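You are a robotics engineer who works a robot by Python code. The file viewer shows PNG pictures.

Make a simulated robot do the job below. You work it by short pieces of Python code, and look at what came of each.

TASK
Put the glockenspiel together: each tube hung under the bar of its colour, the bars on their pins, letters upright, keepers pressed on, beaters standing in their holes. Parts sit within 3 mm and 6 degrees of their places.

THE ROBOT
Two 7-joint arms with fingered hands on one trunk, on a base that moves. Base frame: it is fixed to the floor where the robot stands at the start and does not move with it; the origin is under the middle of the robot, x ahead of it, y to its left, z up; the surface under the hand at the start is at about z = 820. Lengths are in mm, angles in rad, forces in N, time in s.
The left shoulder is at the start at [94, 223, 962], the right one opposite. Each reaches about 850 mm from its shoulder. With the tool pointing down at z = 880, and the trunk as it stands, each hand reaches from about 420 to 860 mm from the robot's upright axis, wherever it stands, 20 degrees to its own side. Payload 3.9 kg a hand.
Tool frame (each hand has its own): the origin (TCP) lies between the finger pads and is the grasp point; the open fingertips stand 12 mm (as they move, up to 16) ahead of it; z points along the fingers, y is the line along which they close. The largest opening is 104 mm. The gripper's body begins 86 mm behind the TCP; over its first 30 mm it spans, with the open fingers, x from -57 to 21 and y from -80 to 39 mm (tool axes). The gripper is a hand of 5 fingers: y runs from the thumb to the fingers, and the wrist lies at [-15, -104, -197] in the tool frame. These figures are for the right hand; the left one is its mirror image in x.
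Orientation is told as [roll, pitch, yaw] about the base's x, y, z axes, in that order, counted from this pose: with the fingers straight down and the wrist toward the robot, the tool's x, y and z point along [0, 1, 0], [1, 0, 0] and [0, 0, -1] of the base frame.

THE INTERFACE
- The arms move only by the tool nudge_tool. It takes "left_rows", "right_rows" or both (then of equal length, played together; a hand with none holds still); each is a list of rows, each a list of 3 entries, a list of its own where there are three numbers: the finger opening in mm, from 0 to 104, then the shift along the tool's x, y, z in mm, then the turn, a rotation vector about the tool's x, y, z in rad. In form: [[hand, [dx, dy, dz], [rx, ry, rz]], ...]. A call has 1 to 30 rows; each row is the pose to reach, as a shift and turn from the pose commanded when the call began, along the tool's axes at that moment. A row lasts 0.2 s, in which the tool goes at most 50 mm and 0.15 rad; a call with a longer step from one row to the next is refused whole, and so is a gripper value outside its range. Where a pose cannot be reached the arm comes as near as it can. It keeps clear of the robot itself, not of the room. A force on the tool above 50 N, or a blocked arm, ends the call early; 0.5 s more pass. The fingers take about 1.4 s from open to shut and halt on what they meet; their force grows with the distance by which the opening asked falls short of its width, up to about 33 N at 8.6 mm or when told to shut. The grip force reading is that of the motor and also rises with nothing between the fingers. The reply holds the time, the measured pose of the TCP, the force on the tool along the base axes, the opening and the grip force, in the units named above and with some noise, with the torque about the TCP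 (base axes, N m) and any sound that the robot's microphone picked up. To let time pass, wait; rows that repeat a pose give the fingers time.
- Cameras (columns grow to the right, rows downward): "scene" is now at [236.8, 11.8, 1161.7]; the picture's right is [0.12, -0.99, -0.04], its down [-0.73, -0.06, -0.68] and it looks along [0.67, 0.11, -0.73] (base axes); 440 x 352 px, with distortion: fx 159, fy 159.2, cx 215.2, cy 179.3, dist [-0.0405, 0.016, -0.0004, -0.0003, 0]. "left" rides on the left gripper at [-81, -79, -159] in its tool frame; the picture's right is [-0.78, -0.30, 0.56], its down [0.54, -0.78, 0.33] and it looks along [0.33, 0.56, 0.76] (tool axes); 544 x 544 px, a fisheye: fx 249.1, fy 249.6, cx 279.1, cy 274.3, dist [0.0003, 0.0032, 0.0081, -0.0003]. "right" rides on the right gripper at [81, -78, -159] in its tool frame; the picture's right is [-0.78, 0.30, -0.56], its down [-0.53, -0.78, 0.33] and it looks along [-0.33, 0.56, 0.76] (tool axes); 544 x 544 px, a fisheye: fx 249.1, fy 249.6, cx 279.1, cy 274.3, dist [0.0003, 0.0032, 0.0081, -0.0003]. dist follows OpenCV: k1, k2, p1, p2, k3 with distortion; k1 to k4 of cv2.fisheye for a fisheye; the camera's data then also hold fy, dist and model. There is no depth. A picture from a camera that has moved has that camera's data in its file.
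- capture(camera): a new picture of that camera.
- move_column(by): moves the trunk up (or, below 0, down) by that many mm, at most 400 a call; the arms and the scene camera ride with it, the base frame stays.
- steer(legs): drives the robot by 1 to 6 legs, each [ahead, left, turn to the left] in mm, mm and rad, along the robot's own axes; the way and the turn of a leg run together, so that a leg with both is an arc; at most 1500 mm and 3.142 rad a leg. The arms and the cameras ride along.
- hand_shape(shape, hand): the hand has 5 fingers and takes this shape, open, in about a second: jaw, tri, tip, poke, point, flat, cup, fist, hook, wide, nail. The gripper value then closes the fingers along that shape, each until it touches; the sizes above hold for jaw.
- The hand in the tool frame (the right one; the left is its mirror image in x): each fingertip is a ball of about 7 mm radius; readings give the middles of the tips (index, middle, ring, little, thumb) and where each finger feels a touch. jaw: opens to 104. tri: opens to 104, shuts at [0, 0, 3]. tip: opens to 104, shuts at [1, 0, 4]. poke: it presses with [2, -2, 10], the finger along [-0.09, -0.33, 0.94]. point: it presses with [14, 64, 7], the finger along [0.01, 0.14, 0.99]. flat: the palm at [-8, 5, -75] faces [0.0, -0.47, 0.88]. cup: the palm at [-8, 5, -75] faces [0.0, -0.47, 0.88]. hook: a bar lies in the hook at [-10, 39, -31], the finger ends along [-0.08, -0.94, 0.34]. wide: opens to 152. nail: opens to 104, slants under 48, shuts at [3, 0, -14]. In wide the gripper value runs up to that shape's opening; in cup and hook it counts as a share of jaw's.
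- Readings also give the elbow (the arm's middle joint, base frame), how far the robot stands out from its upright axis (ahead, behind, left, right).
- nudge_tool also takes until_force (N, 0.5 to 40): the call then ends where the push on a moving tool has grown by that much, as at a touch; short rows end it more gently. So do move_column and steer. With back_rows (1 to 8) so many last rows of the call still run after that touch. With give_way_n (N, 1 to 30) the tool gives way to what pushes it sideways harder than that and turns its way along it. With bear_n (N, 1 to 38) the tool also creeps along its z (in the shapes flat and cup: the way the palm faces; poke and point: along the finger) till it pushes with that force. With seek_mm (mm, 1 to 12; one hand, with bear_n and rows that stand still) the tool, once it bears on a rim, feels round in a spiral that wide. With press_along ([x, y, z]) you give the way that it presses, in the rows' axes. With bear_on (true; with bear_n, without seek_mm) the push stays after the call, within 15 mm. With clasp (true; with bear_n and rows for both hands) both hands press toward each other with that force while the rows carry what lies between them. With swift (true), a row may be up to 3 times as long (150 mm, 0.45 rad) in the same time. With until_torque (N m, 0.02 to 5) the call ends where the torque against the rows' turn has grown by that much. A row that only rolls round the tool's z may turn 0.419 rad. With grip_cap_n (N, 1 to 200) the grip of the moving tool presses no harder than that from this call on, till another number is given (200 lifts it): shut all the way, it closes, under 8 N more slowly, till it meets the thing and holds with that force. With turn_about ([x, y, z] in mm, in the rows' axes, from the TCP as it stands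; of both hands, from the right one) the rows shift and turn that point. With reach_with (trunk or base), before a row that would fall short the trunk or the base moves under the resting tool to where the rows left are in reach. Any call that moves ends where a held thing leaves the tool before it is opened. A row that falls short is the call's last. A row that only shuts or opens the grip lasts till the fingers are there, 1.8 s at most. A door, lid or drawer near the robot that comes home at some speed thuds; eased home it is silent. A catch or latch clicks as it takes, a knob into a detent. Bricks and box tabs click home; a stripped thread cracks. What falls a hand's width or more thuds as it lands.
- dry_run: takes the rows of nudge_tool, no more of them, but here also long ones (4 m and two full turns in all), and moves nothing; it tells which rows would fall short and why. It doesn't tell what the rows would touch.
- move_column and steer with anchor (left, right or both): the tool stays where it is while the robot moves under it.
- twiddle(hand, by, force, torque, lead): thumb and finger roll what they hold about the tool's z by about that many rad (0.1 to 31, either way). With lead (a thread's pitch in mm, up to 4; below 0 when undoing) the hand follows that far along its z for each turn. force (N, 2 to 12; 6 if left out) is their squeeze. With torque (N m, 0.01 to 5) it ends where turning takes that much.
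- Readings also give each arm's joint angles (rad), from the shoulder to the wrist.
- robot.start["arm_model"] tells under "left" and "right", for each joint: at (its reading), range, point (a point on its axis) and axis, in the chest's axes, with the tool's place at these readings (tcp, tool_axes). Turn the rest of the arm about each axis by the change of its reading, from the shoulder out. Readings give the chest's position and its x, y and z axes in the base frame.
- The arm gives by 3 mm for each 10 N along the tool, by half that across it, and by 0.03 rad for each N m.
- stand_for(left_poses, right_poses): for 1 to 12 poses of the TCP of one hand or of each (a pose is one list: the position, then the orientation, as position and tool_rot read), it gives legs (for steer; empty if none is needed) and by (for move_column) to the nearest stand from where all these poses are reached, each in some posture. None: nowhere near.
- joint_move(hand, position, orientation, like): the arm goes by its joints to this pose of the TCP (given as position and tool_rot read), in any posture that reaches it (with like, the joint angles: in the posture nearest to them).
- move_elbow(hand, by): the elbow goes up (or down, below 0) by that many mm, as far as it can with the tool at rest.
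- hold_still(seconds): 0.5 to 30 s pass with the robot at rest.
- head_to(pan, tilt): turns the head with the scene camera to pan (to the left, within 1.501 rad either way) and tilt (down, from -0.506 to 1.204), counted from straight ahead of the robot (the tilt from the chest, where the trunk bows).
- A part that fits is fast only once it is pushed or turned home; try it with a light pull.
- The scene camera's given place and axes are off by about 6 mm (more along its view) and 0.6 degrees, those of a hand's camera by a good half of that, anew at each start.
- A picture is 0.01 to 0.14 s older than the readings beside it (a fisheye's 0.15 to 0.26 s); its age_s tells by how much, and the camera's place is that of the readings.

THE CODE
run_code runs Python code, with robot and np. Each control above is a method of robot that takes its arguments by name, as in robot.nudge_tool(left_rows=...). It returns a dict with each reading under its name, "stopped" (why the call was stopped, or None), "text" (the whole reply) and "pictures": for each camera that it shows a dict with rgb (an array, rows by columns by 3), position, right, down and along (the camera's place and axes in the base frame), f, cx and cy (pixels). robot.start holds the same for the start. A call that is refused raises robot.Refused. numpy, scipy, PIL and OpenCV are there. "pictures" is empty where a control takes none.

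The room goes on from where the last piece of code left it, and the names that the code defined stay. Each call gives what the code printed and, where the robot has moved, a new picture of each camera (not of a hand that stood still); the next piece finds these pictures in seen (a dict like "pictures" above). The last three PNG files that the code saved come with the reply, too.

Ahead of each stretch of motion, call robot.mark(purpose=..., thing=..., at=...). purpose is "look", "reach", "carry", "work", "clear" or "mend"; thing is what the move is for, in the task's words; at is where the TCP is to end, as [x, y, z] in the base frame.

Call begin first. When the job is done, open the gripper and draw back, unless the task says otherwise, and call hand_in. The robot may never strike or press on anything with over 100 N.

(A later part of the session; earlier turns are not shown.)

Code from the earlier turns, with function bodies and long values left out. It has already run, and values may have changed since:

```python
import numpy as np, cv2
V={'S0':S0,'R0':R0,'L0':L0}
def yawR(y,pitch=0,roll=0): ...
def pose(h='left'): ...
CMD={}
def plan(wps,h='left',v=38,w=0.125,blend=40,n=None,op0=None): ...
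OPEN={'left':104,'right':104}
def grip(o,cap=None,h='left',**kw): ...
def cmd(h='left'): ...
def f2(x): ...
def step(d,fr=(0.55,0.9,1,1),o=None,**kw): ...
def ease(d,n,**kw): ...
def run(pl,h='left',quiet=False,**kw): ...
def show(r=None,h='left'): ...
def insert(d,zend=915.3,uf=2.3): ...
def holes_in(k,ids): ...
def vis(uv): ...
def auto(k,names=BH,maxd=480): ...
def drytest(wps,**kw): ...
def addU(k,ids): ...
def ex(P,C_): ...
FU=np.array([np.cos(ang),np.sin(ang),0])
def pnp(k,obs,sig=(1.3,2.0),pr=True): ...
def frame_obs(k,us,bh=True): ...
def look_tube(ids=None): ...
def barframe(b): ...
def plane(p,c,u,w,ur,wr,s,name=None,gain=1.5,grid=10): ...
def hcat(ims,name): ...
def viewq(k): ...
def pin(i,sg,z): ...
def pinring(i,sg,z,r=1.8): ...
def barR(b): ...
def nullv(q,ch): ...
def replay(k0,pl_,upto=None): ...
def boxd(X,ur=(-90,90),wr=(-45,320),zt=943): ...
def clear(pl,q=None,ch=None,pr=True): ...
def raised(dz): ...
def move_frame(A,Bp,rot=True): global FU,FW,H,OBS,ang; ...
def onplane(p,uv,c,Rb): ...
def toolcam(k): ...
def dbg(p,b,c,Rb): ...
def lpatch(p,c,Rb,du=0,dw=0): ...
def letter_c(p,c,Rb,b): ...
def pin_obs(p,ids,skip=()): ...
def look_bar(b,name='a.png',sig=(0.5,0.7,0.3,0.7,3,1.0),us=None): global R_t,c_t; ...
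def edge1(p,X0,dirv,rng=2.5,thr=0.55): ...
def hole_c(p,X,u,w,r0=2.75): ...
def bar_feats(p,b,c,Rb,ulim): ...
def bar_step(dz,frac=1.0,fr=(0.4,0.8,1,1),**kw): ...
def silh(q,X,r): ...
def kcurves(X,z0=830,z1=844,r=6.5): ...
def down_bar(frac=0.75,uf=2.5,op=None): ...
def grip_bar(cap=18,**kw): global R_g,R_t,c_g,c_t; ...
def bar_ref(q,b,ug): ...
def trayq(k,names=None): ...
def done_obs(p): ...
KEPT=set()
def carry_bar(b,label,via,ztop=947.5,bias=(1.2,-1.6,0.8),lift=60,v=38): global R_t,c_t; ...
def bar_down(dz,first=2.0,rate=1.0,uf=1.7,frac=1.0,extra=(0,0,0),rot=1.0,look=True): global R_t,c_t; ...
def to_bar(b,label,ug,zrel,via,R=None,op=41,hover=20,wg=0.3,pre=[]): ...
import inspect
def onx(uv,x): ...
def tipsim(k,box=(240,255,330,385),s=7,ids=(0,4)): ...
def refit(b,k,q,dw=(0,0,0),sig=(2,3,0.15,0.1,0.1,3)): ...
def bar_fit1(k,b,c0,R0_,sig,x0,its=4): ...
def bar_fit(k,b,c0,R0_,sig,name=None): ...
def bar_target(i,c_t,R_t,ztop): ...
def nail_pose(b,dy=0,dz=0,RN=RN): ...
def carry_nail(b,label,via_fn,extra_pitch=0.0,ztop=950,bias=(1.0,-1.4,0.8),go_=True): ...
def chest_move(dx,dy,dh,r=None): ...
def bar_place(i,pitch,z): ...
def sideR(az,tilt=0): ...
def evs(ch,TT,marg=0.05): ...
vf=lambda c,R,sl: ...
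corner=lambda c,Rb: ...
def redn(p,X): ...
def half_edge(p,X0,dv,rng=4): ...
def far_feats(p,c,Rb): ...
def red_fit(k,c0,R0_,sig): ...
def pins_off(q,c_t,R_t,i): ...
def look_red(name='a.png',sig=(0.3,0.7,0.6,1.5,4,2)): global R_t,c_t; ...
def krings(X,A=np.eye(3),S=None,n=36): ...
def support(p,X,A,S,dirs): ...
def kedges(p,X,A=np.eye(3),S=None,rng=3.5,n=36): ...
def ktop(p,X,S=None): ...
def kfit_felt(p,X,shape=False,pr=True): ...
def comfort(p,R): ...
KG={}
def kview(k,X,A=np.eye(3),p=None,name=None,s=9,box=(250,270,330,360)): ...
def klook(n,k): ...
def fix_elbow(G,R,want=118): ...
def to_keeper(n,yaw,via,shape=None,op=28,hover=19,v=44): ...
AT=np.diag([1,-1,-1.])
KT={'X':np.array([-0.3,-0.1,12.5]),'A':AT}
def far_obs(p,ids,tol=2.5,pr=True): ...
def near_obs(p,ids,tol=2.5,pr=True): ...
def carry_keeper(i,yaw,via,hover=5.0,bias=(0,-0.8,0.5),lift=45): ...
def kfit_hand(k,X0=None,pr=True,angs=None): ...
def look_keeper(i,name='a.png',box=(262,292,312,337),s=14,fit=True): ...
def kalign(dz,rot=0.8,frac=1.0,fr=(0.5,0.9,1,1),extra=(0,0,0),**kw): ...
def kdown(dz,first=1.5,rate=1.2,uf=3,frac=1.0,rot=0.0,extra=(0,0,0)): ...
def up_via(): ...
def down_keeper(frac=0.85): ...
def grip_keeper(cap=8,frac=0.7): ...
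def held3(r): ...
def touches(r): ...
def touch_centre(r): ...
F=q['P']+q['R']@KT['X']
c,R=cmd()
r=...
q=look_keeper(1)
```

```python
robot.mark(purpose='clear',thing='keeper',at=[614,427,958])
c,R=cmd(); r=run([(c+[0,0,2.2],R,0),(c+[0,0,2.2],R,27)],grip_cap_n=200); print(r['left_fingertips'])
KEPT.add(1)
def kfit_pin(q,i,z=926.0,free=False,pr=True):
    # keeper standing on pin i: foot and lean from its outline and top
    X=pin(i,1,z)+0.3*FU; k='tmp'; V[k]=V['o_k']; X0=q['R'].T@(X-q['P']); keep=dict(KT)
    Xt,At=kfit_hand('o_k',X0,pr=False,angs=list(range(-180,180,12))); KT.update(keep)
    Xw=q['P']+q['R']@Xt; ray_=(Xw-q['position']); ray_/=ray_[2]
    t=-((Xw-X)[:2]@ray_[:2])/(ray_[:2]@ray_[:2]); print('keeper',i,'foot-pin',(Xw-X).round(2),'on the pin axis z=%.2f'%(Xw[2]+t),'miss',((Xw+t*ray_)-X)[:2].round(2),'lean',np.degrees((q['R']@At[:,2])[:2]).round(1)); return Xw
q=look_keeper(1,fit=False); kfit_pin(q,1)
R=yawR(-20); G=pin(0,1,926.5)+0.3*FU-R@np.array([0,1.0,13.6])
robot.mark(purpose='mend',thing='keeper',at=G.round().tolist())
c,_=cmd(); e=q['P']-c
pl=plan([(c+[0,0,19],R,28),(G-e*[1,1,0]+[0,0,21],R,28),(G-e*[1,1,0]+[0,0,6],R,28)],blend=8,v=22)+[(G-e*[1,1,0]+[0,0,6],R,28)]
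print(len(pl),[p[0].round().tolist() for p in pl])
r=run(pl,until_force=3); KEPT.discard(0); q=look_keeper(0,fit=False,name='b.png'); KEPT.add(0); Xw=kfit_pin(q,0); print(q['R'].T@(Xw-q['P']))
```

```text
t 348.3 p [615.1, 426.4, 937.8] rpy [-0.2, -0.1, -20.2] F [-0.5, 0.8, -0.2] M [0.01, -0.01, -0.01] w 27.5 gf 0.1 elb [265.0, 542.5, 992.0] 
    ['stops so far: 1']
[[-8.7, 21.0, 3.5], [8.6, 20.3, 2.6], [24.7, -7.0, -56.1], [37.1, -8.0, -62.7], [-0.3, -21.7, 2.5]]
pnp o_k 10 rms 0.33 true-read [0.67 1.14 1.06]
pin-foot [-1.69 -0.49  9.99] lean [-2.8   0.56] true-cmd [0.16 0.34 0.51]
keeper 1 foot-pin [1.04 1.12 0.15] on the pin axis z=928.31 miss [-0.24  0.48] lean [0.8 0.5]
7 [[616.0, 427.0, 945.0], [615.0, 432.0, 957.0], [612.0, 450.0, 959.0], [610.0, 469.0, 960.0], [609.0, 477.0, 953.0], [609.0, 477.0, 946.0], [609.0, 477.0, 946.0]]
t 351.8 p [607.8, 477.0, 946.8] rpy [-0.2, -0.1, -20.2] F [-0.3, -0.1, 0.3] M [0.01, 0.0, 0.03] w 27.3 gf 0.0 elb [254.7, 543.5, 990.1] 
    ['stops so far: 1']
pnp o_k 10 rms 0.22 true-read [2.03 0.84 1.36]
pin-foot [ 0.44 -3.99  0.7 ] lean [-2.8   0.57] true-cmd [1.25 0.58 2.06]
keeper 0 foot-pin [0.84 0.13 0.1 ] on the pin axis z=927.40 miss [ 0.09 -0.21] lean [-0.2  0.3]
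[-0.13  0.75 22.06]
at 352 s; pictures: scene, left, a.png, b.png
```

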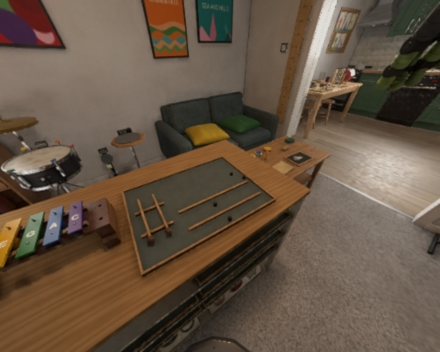

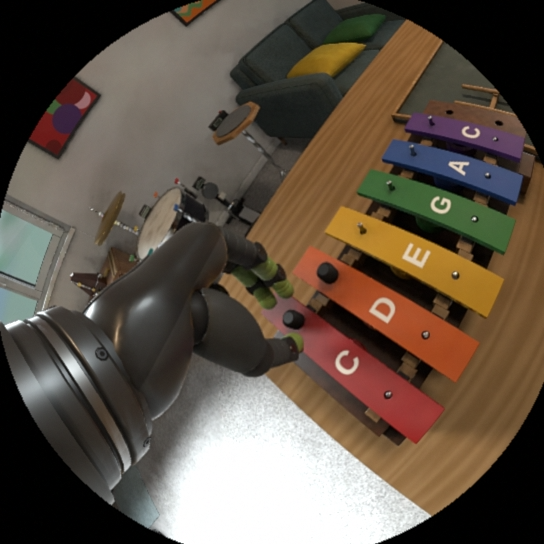

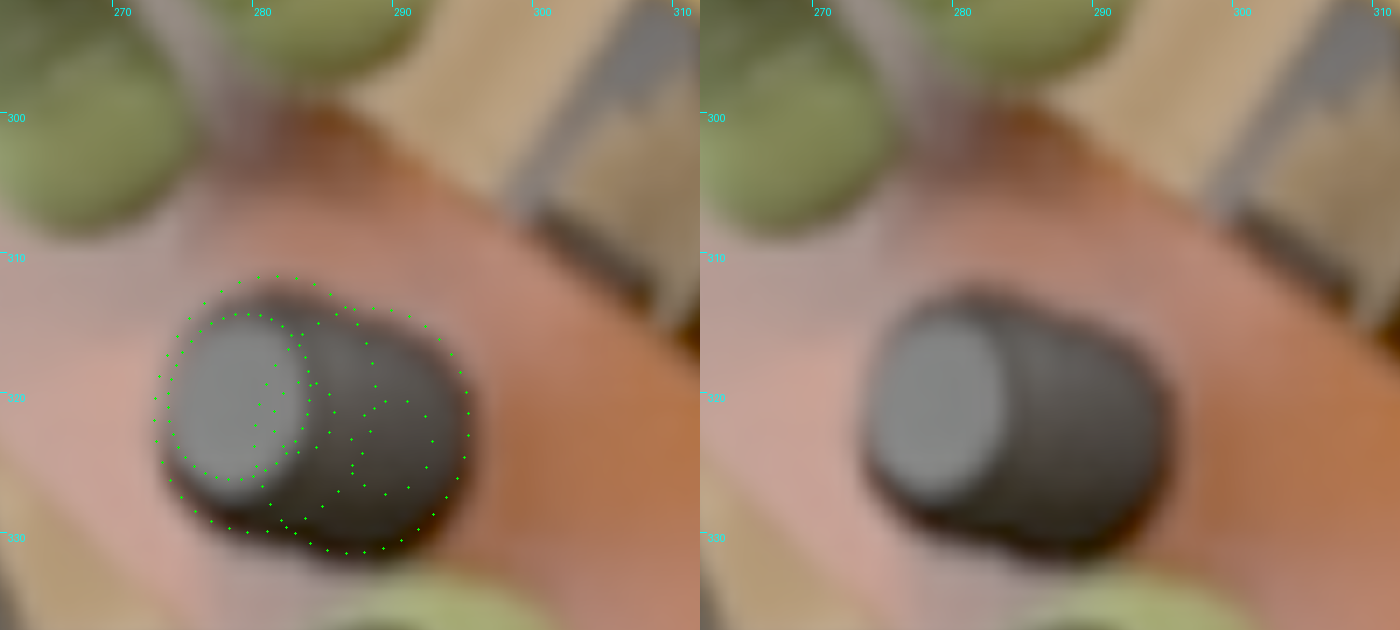

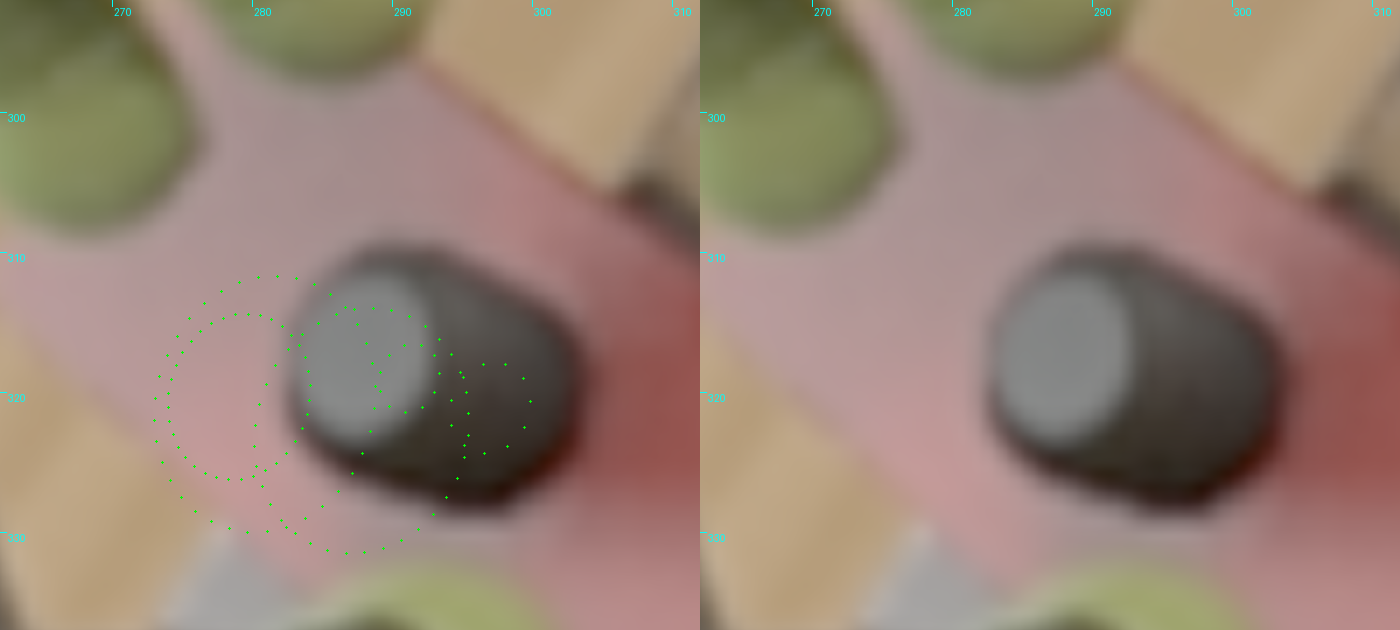

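```python
c,R=cmd(); d=R@np.array([-0.5,-0.8,8.0])
r=run([(c+d*f,R,o) for f,o in ((0.45,25),(0.85,22),(1,20))],until_force=3)
r=grip(0,8); print(r['left_fingertips'])
robot.mark(purpose='work',thing='keeper',at=(cmd()[0]-[0,0,2]).round().tolist())
c,R=cmd(); r=run([(c-[0,0,z],R,0) for z in (1.2,2.4,3.6,4.6)],until_force=8); print(r['left_fingertips'])
```

```text
t 352.9 p [607.9, 478.0, 938.0] rpy [-0.2, -0.1, -20.2] F [-1.8, 0.6, -0.1] M [0.03, -0.01, 0.03] w 19.7 gf 0.1 elb [249.8, 543.3, 987.4] 
    ['left_touch: [-, -, -, -, [-0.3, -4.5, 2.3]]', 'stops so far: 1']
t 354.7 p [607.6, 477.4, 938.5] rpy [-0.2, -0.1, -20.2] F [1.9, 1.2, -1.0] M [0.03, 0.0, 0.01] w 7.5 gf 7.7 elb [249.8, 543.3, 987.4] 
    ['left_mean force: [1.37, -0.04, 0.38]', 'left_touch: [[-5.3, 4.7, 3.6], [4.4, 5.5, 5.7], -, -, [-0.1, -7.0, 2.2]]', 'stops so far: 1']
[[-9.7, 8.1, 4.2], [7.6, 7.7, 3.7], [25.1, -7.1, -62.4], [35.7, -6.5, -68.5], [0.1, -13.2, 2.3]]
t 356.2 p [607.9, 477.3, 938.3] rpy [-0.1, -0.4, -20.1] F [1.2, -0.5, 1.5] M [0.0, 0.0, -0.02] w 7.2 gf 8.1 elb [250.9, 542.5, 990.3] STOP: stopped in row 4 (left hand): the force on the tool changed by as much as was asked; the commanded pose now li
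    ['left_touch: [[-4.0, 3.9, 3.3], [4.6, 5.0, 4.6], -, -, [-1.0, -8.8, 2.9]]', 'stops so far: 1']
[[-9.7, 8.1, 4.2], [7.6, 7.7, 3.7], [24.6, -3.4, -66.3], [37.0, -5.9, -69.9], [0.1, -13.2, 2.3]]
at 356 s; pictures: scene, left
```

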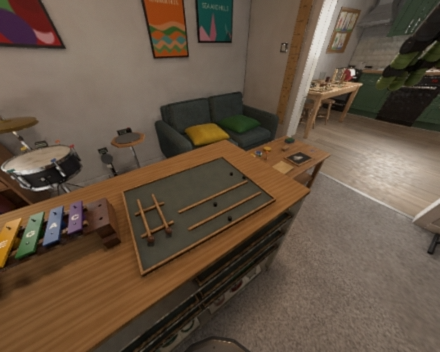

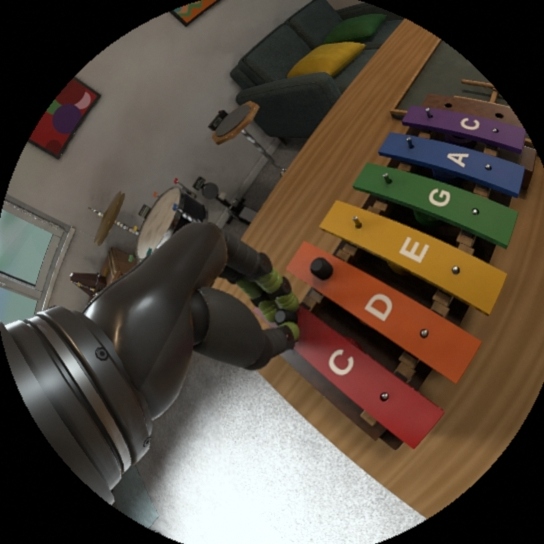

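```python
KEPT.discard(0); KT['X0']=np.array([-0.3,-0.3,11.5]); q=look_keeper(0,name='b.png'); z0=q['P'][2]
r=step([0,0,4.0],fr=(0.3,0.6,0.85,1,1),until_force=5); print(r['left_fingertips'])
q=look_keeper(0); print('rose',q['P'][2]-z0)
```

```text
pnp o_k 10 rms 0.34 true-read [ 1.45 -0.   -0.08]
keeper foot [-0.5  -1.31  8.62] tilt [-0.15  0.44] n 23 24 cost 16.3
pin-foot [1.67 0.02 7.41] lean [-0.66 -0.2 ] true-cmd [1.69 0.23 0.12]
t 357.4 p [607.9, 477.3, 940.5] rpy [-0.1, 0.2, -20.1] F [2.0, -0.3, -1.0] M [0.05, -0.01, -0.03] w 7.4 gf 7.7 elb [251.5, 542.4, 991.5] 
    ['left_touch: [[-6.2, 4.8, 2.8], [4.1, 5.2, 6.1], -, -, [-1.5, -7.3, 2.0]]', 'stops so far: 1']
[[-8.8, 9.3, 3.8], [7.6, 7.7, 3.7], [24.6, -3.4, -66.3], [37.0, -5.9, -69.9], [-1.5, -13.1, 1.9]]
pnp o_k 10 rms 0.17 true-read [ 0.94  0.54 -0.48]
keeper foot [-0.53  0.18  9.68] tilt [-1.56 -0.03] n 23 24 cost 15.0
pin-foot [ 0.89 -0.02  6.66] lean [-1.24  0.51] true-cmd [ 1.18  0.77 -2.08]
rose 1.7996282880062608
at 357 s; pictures: scene, b.png, a.png
```

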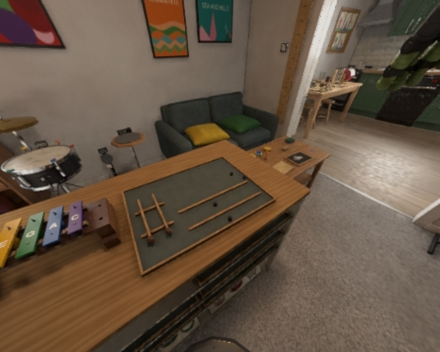

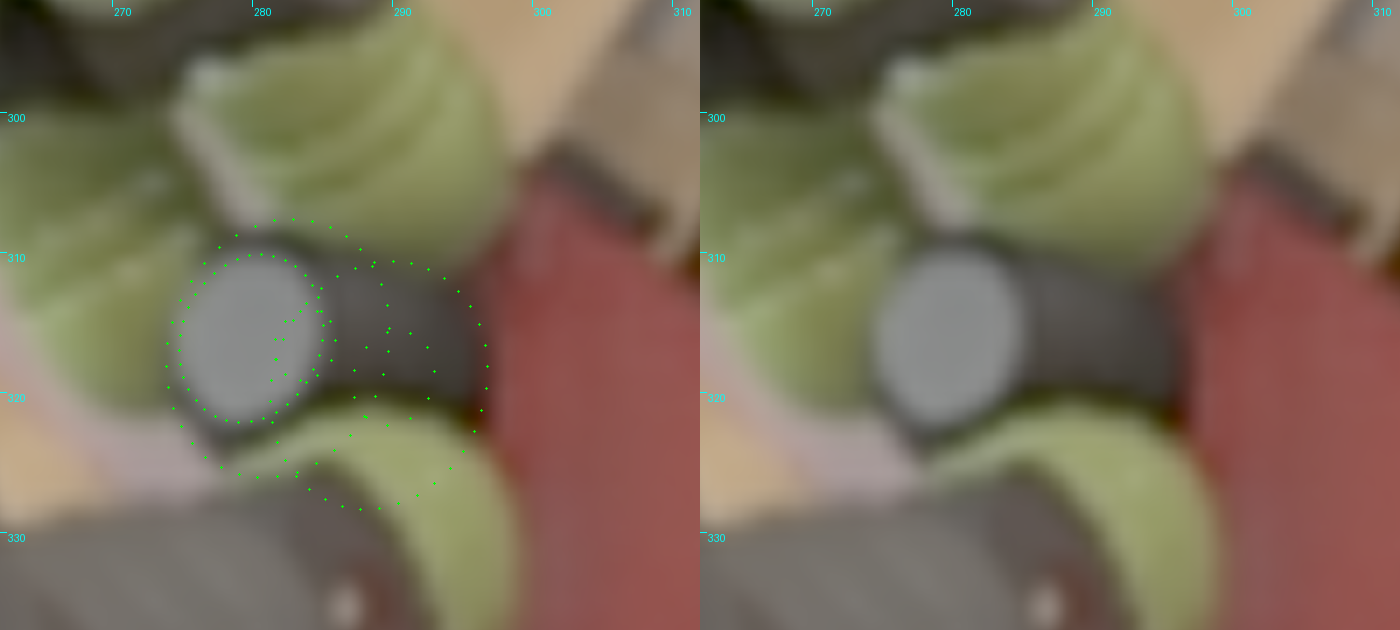

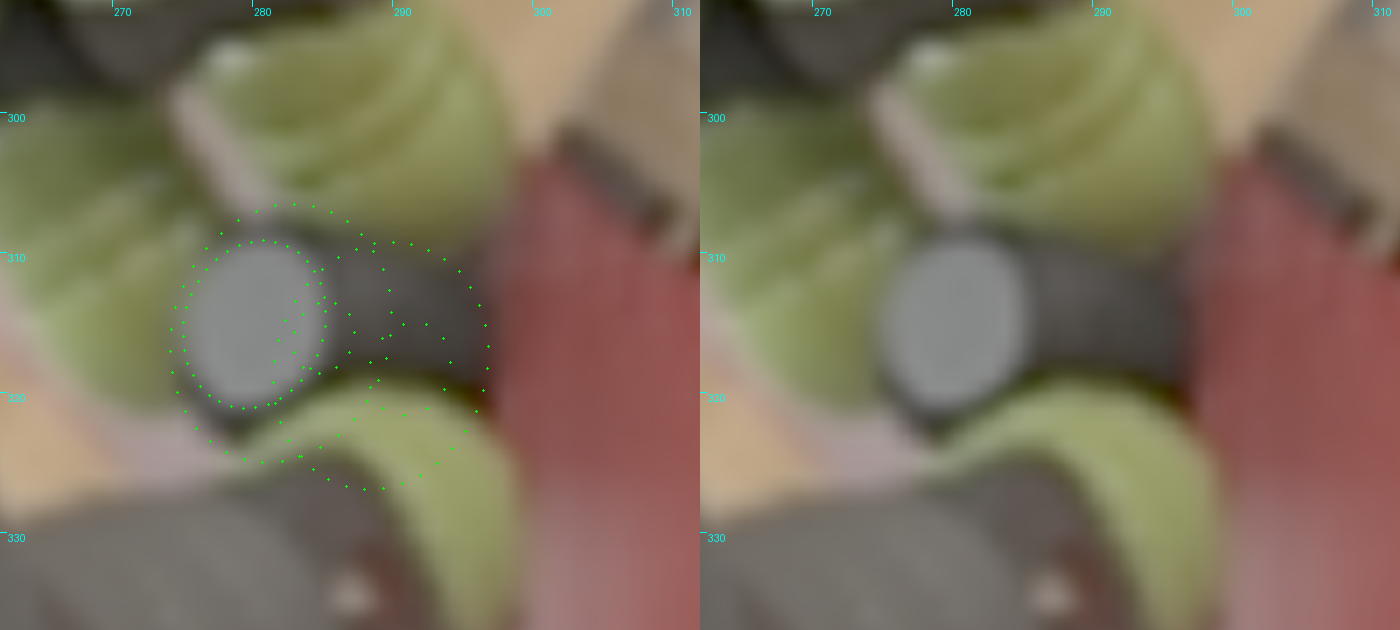

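```python
c,R=cmd(); d=np.array([1.4,-0.1,0])
r=run([(c+d*0.8-[0,0,1],R,0),(c+d-[0,0,2.2],R,0)]+[(c+d-[0,0,z],R,0) for z in (3.4,4.6,5.8,7,8)],until_force=9); print(r['left_fingertips'])
q=look_keeper(0)
```

```text
t 359.0 p [608.9, 477.0, 938.3] rpy [-0.2, -0.1, -20.2] F [2.6, 0.6, 6.6] M [-0.01, 0.04, 0.01] w 7.7 gf 8.5 elb [251.5, 542.4, 991.5] 
    ['left_touch: [[-5.5, 5.4, 5.3], [6.0, 3.8, 4.7], -, -, [-1.6, -10.1, 4.4]]', 'stops so far: 1']
[[-9.4, 8.7, 4.1], [7.9, 7.3, 4.3], [24.6, -3.4, -66.3], [37.0, -5.9, -69.9], [-1.6, -13.2, 1.3]]
pnp o_k 10 rms 0.20 true-read [ 0.76  0.3  -0.86]
keeper foot [-0.86 -0.92  8.65] tilt [-1.08 -0.55] n 23 24 cost 16.0
pin-foot [1.18 0.48 8.21] lean [-0.88  1.  ] true-cmd [0.6  0.33 3.34]
at 359 s; pictures: scene, a.png
```

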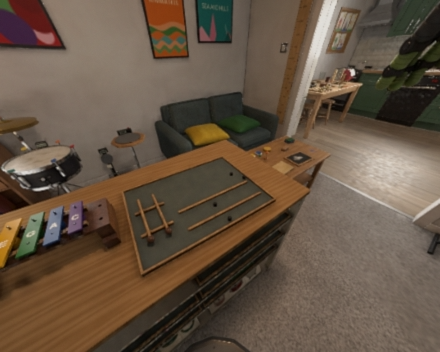

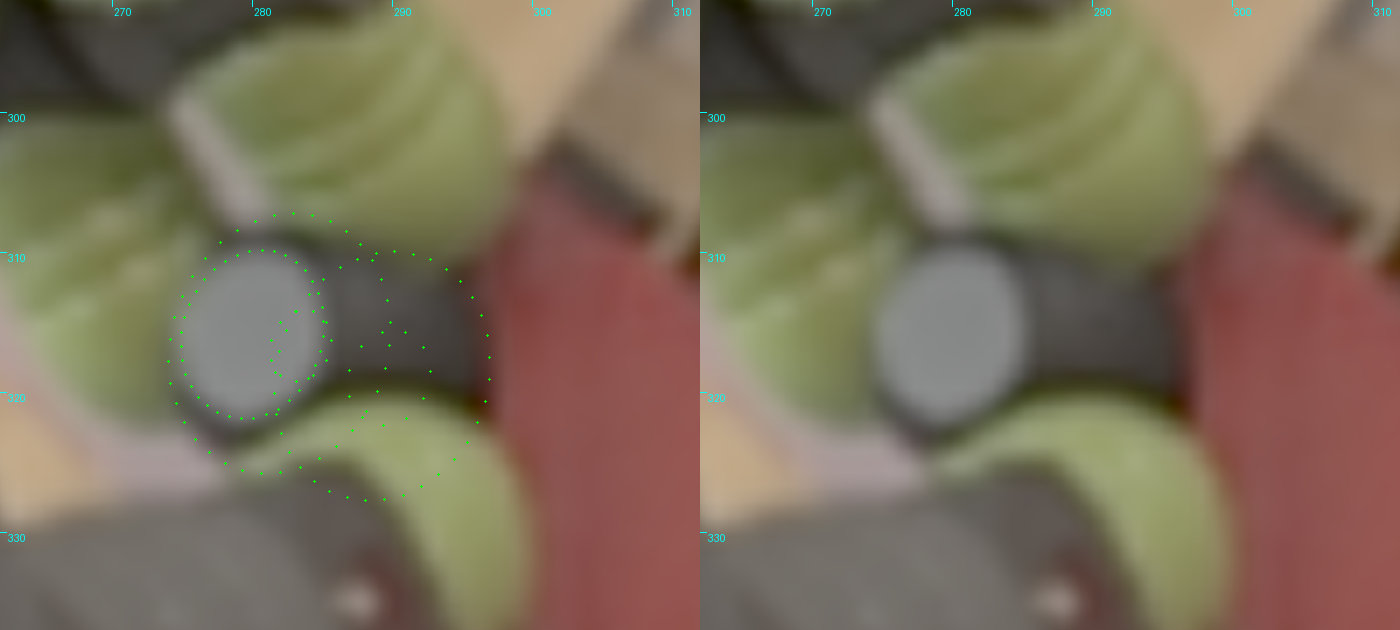

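```python
c,R=cmd(); P_=pose()[0]; print(c,P_)
t=np.array([c[0]+0.8,c[1],940.8])
r=run([(c+[0,0,3],R,0),(c+[0,0,3],R,24)],grip_cap_n=200)
r=run([(t,R,24),(t,R,24)]); print(r['left_fingertips'])
KT['X0']=np.array([-0.3,0,12.5]); q=look_keeper(0,name='b.png')
```

```text
[609.06 476.97 934.1 ] [608.9 477.  938.3]
t 360.7 p [608.4, 478.3, 936.8] rpy [-0.1, 0.2, -20.2] F [-4.3, 1.2, 0.1] M [0.0, 0.0, 0.03] w 25.7 gf 24.3 elb [251.5, 542.4, 991.5] 
    ['left_touch: [-, -, -, -, [-1.2, -6.0, 0.9]]', 'stops so far: 1']
t 361.6 p [608.9, 477.3, 940.0] rpy [-0.1, 0.1, -20.2] F [-0.3, 0.9, 0.6] M [0.01, -0.02, -0.01] w 23.1 gf 0.0 elb [253.2, 543.7, 988.7] 
    ['stops so far: 1']
[[-8.8, 19.3, 4.2], [8.7, 18.8, 4.6], [25.5, -7.4, -55.0], [35.8, -7.3, -61.8], [-0.9, -21.1, 2.7]]
pnp o_k 10 rms 0.34 true-read [ 0.75 -0.16 -0.13]
keeper foot [ 0.73  0.73 12.49] tilt [-1.55  0.97] n 23 23 cost 8.0
pin-foot [-0.87 -0.29  9.62] lean [-1.65 -0.28] true-cmd [-0.21  0.17 -0.93]
at 362 s; pictures: scene, left, b.png
```

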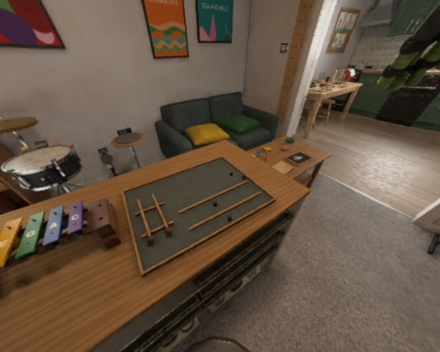

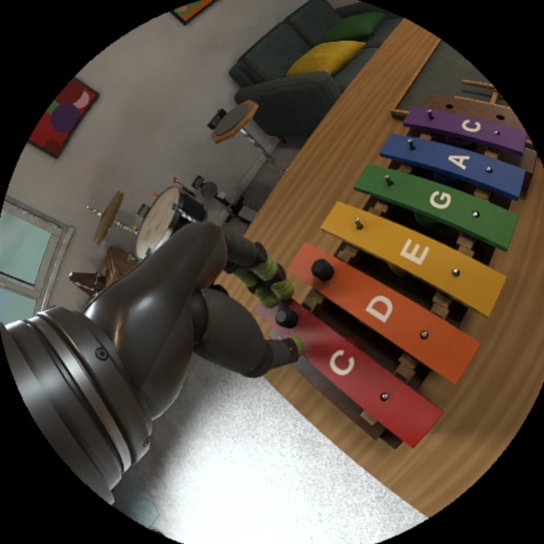

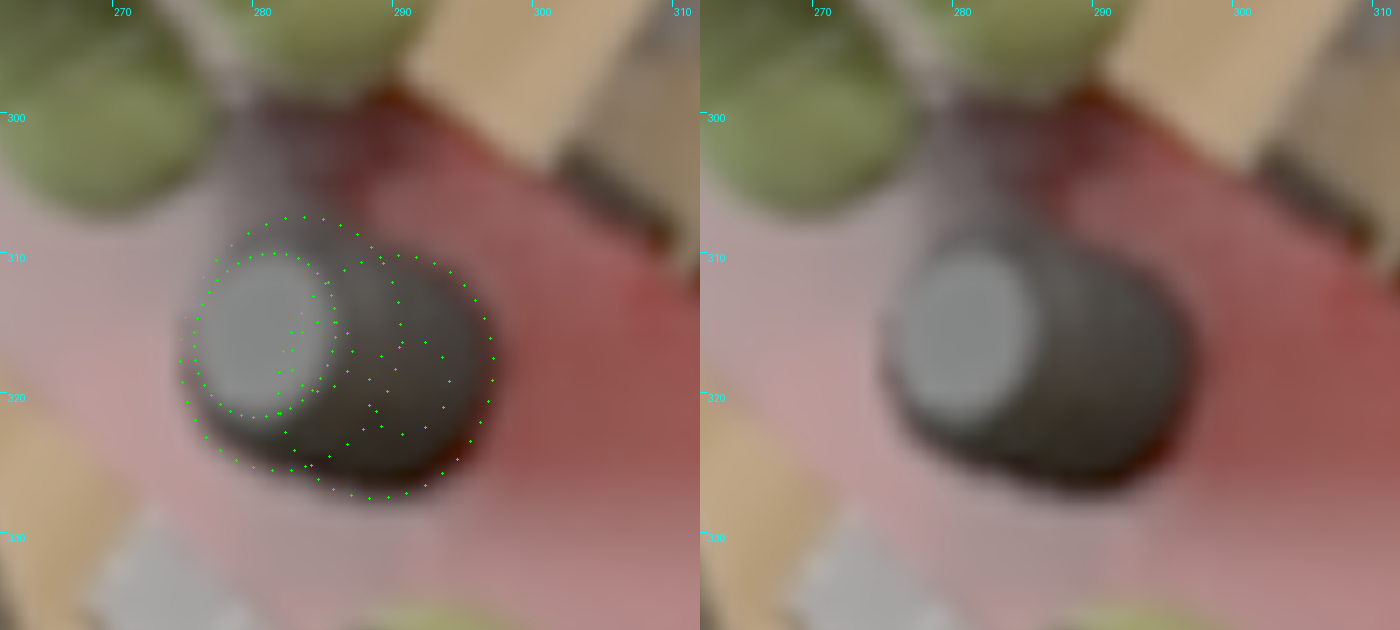

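```python
r=grip(0,10); print(r['left_fingertips'])
c,R=cmd(); r=run([(c-[0,0,z],R,0) for z in (1.3,2.6,3.9,5.2,6.5,7)],until_force=10); print(r['left_fingertips'])
q=look_keeper(0)
```

```text
t 363.2 p [608.5, 477.4, 939.9] rpy [-0.1, 0.1, -20.2] F [-1.1, -0.6, 0.6] M [0.01, -0.01, 0.0] w 3.0 gf 7.1 elb [253.2, 543.7, 988.7] 
    ['left_mean force: [-0.5, -0.11, 0.02]', 'left_touch: [[-4.9, 5.6, 4.0], [4.8, 6.6, 4.1], -, -, [-0.2, -6.2, 2.7]]', 'stops so far: 1']
[[-8.6, 8.9, 4.5], [8.1, 10.3, 4.2], [25.3, -7.3, -59.5], [35.3, -7.8, -65.7], [0.1, -10.6, 2.7]]
t 365.0 p [608.6, 477.1, 940.0] rpy [-0.2, -0.2, -20.2] F [-2.2, -0.2, 3.6] M [0.0, 0.02, 0.0] w 3.3 gf 10.0 elb [251.1, 545.7, 990.6] STOP: stopped in row 6 (left hand): the force on the tool changed by as much as was asked; the commanded pose now li
    ['left_touch: [[-6.5, 4.6, 4.1], [6.5, 5.2, 3.0], -, -, [-0.5, -6.2, 2.8]]', 'heard: snap', 'stops so far: 1']
[[-8.4, 8.4, 3.4], [9.9, 8.8, 3.3], [24.7, -3.7, -65.1], [36.9, -4.9, -69.7], [0.1, -10.6, 2.7]]
pnp o_k 10 rms 0.35 true-read [ 0.08 -0.17 -0.93]
keeper foot [ 0.03 -0.15  8.99] tilt [0.69 0.53] n 22 24 cost 16.4
pin-foot [1.13 0.29 6.92] lean [ 0.46 -0.56] true-cmd [-1.18 -0.05 -0.93]
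at 365 s; pictures: scene, left, a.png
```

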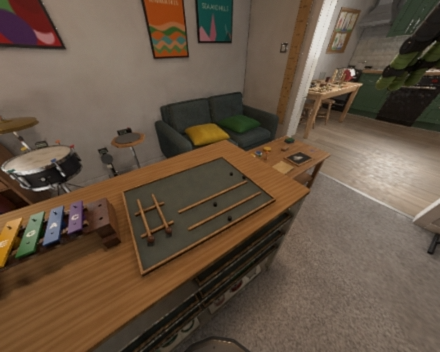

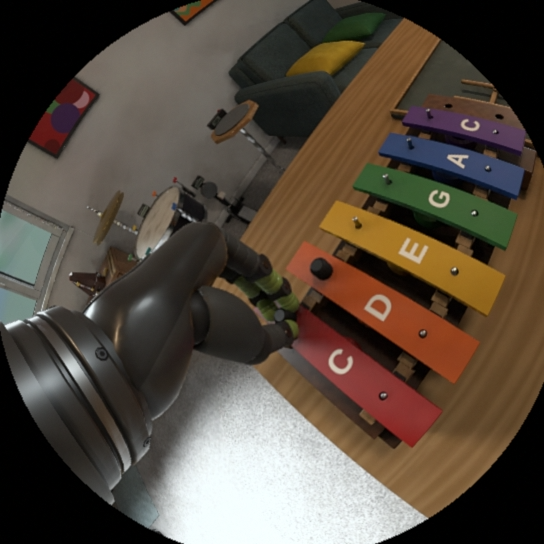

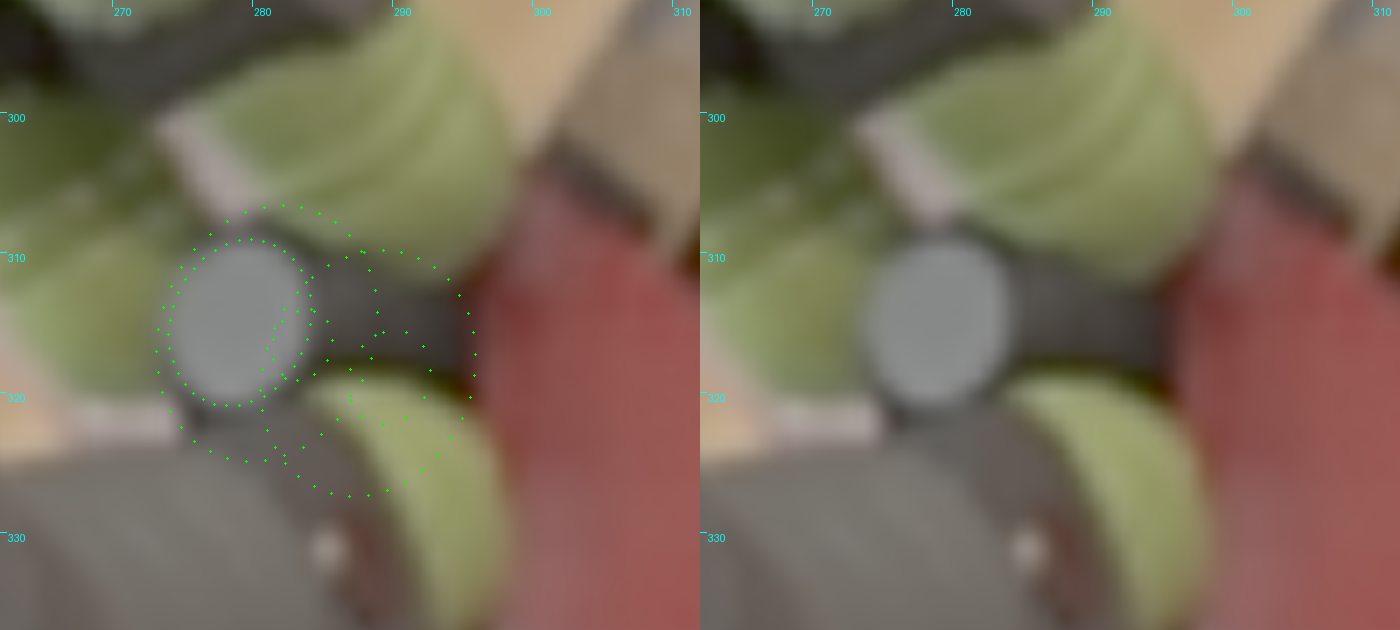

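```python
def release_keeper(i,up=1.5):
    c,R=cmd(); P_=pose()[0]; robot.mark(purpose='clear',thing='keeper',at=(P_+[0,0,40]).round().tolist())
    t=np.array([c[0],c[1],max(c[2],P_[2]-1)+up]); r=run([(t,R,22),(t,R,27)],quiet=True); r=grip(28) if r['left_grip_width']<18 else r
    KEPT.add(i); show(r)
src=inspect.getsource(kfit_hand).replace("x/[1.5,1.5,0.6,4,4]","x/[1.5,1.5,0.05,4,4]").replace("mid+x[:3]+","mid+x[:3]*[1,1,0]+"); exec(src)
KOFF=np.array([-0.2,1.0,13.2])
release_keeper(0)
to_keeper('k3',-40,up_via()+[(np.array([650,120,975.]),yawR(-28),28)])
```

```text
t 366.7 p [609.0, 476.9, 940.4] rpy [-0.1, -0.1, -20.1] F [0.4, 0.3, -0.4] M [0.01, 0.02, -0.01] w 28.0 gf 0.1 elb [251.1, 545.7, 990.6] 
    ['stops so far: 1']
24
elbow clearance (143, array([ 415.,  471., 1074.]), array([645., 162., 976.])) min z 996 ik err 0.0 end q [1.74, -0.02, -1.64, 0.6, 1.29, -0.97, 0.58] [ 460.   35. 1050.]
dry: every row is in reach
left fingertips at the last pose, as now bent (base frame): [[675.0, -334.0, 838.0], [686.0, -319.0, 838.0], [676.0, -290.0, 898.0], [683.0, -280.0, 905.0], [648.0, -299.0, 839.0]]
t 372.6 p [662.9, -312.0, 860.0] rpy [0.1, -0.1, -40.1] F [-0.2, -0.6, -0.1] M [-0.02, -0.02, -0.02] w 28.5 gf 0.1 elb [464.4, 44.1, 1063.0] 
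    ['stops so far: 1']
[[-9.2, 21.3, 4.0], [8.2, 20.9, 5.0], [25.7, -7.4, -55.0], [36.9, -7.9, -62.3], [0.2, -22.5, 3.0]]
[ 667.7  -313.15  829.8 ] med res 0.26 
keeper in tool [ 2.15  4.38 31.01] true-read [ 1.1  -0.75  0.  ] read-cmd [-4.76  2.1  -1.7 ]
at 373 s; pictures: scene, left, a.png
```

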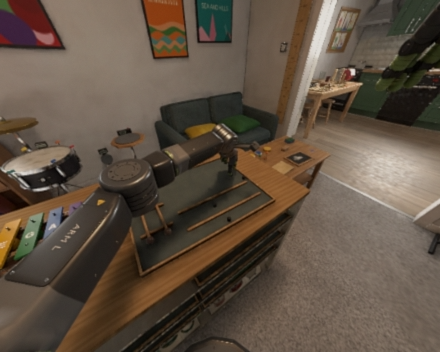

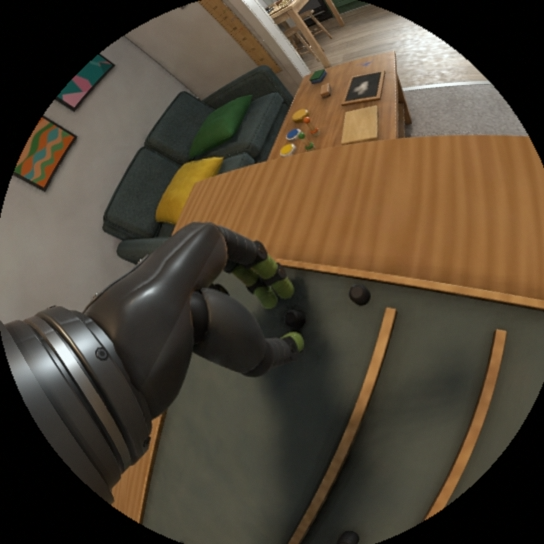

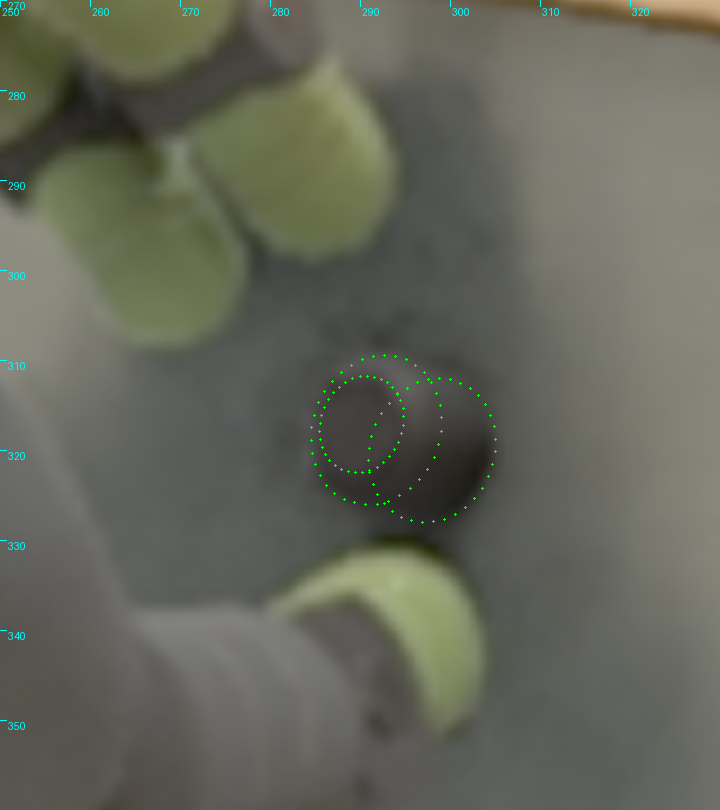

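```python
def down_keeper(frac=0.9):
    c,R=cmd(); d=R@(KG['t']-KOFF); op=OPEN['left']
    r=run([(c+d*[frac*min(1,2*f),frac*min(1,2*f),f],R,op) for f in (0.2,0.48,0.74,0.92,1,1)],until_force=2.5)
    return klook(KG['n'],'kd_'+KG['n'])
def take_keeper(i,yaw,via):
    t=down_keeper()
    if np.abs(t-KOFF).max()>2.8: return
    r=grip_keeper(cap=9); KT['z']=KOFF[2]+np.clip(pose()[0][2]+0.8-829.8-KOFF[2],-1,1)*0.6
    if not held3(r): return
    tc=touch_centre(r); print('touch centre',tc); KT.update(X=np.array([tc[0],tc[1]-0.3,KT['z']]),A=AT); KT['X0']=KT['X'].copy()
    CMD['left']=(pose()[0],cmd()[1])
    return carry_keeper(i,yaw,via,hover=4.0,bias=(-0.5,-0.5,0))
q=take_keeper(2,-25,[(np.array([660,-130,935.]),yawR(-35),0),(np.array([645,125,978.]),yawR(-28),0)])
```

```text
t 374.0 p [668.0, -314.3, 842.8] rpy [0.1, 0.1, -40.1] F [0.0, 0.9, 0.8] M [-0.02, 0.02, -0.02] w 28.5 gf 0.0 elb [463.3, 39.0, 1048.7] 
    ['stops so far: 1']
[ 668.34 -316.17  829.8 ] med res 0.36 
keeper in tool [-1.24  1.48 13.8 ] true-read [0.46 2.27 0.  ] read-cmd [-3.35  0.14 -1.09]
t 376.7 p [669.1, -314.4, 841.8] rpy [0.0, -0.1, -40.1] F [-0.1, 0.4, 0.9] M [0.01, 0.02, 0.0] w 6.8 gf 7.1 elb [465.4, 39.8, 1049.6] 
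    ['left_mean force: [0.17, -0.21, 0.29]', 'left_touch: [[-4.9, 8.0, 4.3], [4.7, 6.7, 3.9], -, -, [-1.6, -4.8, 2.4]]', 'stops so far: 1']
[[-9.0, 12.2, 3.7], [8.7, 8.6, 3.3], [24.8, -7.1, -60.7], [36.1, -7.1, -66.9], [-1.0, -9.6, 3.1]]
touch centre [-0.78  2.27]
23
elbow clearance (144, array([ 393.,  486., 1065.]), array([637., 191., 979.])) min z 1006 ik err 0.0 end q [2.16, 1.98, -1.55, 1.87, 1.53, -1.37, 0.0] [ 271.  541. 1006.]
dry: every row is in reach
left fingertips at the last pose, as now bent (base frame): [[624.0, 371.0, 934.0], [629.0, 388.0, 934.0], [621.0, 410.0, 999.0], [625.0, 420.0, 1005.0], [607.0, 387.0, 935.0]]
t 382.4 p [616.9, 383.9, 952.2] rpy [-0.2, 0.1, -25.5] F [-0.4, 0.7, 0.3] M [0.01, 0.03, -0.03] w 6.0 gf 8.9 elb [280.3, 539.8, 1008.2] 
    ['left_touch: [[-6.2, 7.8, 2.7], [6.4, 6.2, 4.2], -, -, [-1.2, -4.5, 3.0]]', 'stops so far: 1']
[[-7.6, 12.0, 2.2], [8.7, 8.6, 3.3], [24.2, -3.7, -65.8], [37.2, -5.1, -70.2], [0.4, -10.3, 2.6]]
pnp o_k 9 rms 0.23 true-read [-1.56  0.84  0.6 ]
keeper foot [-0.7   1.93 12.95] tilt [ 1.9  -2.57] n 23 24 cost 19.1
pin-foot [ 0.65  0.44 -2.86] lean [3.01 1.77] true-cmd [-0.2   0.02 -1.16]
at 382 s; pictures: scene, left, t.png, b.png, a.png
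```

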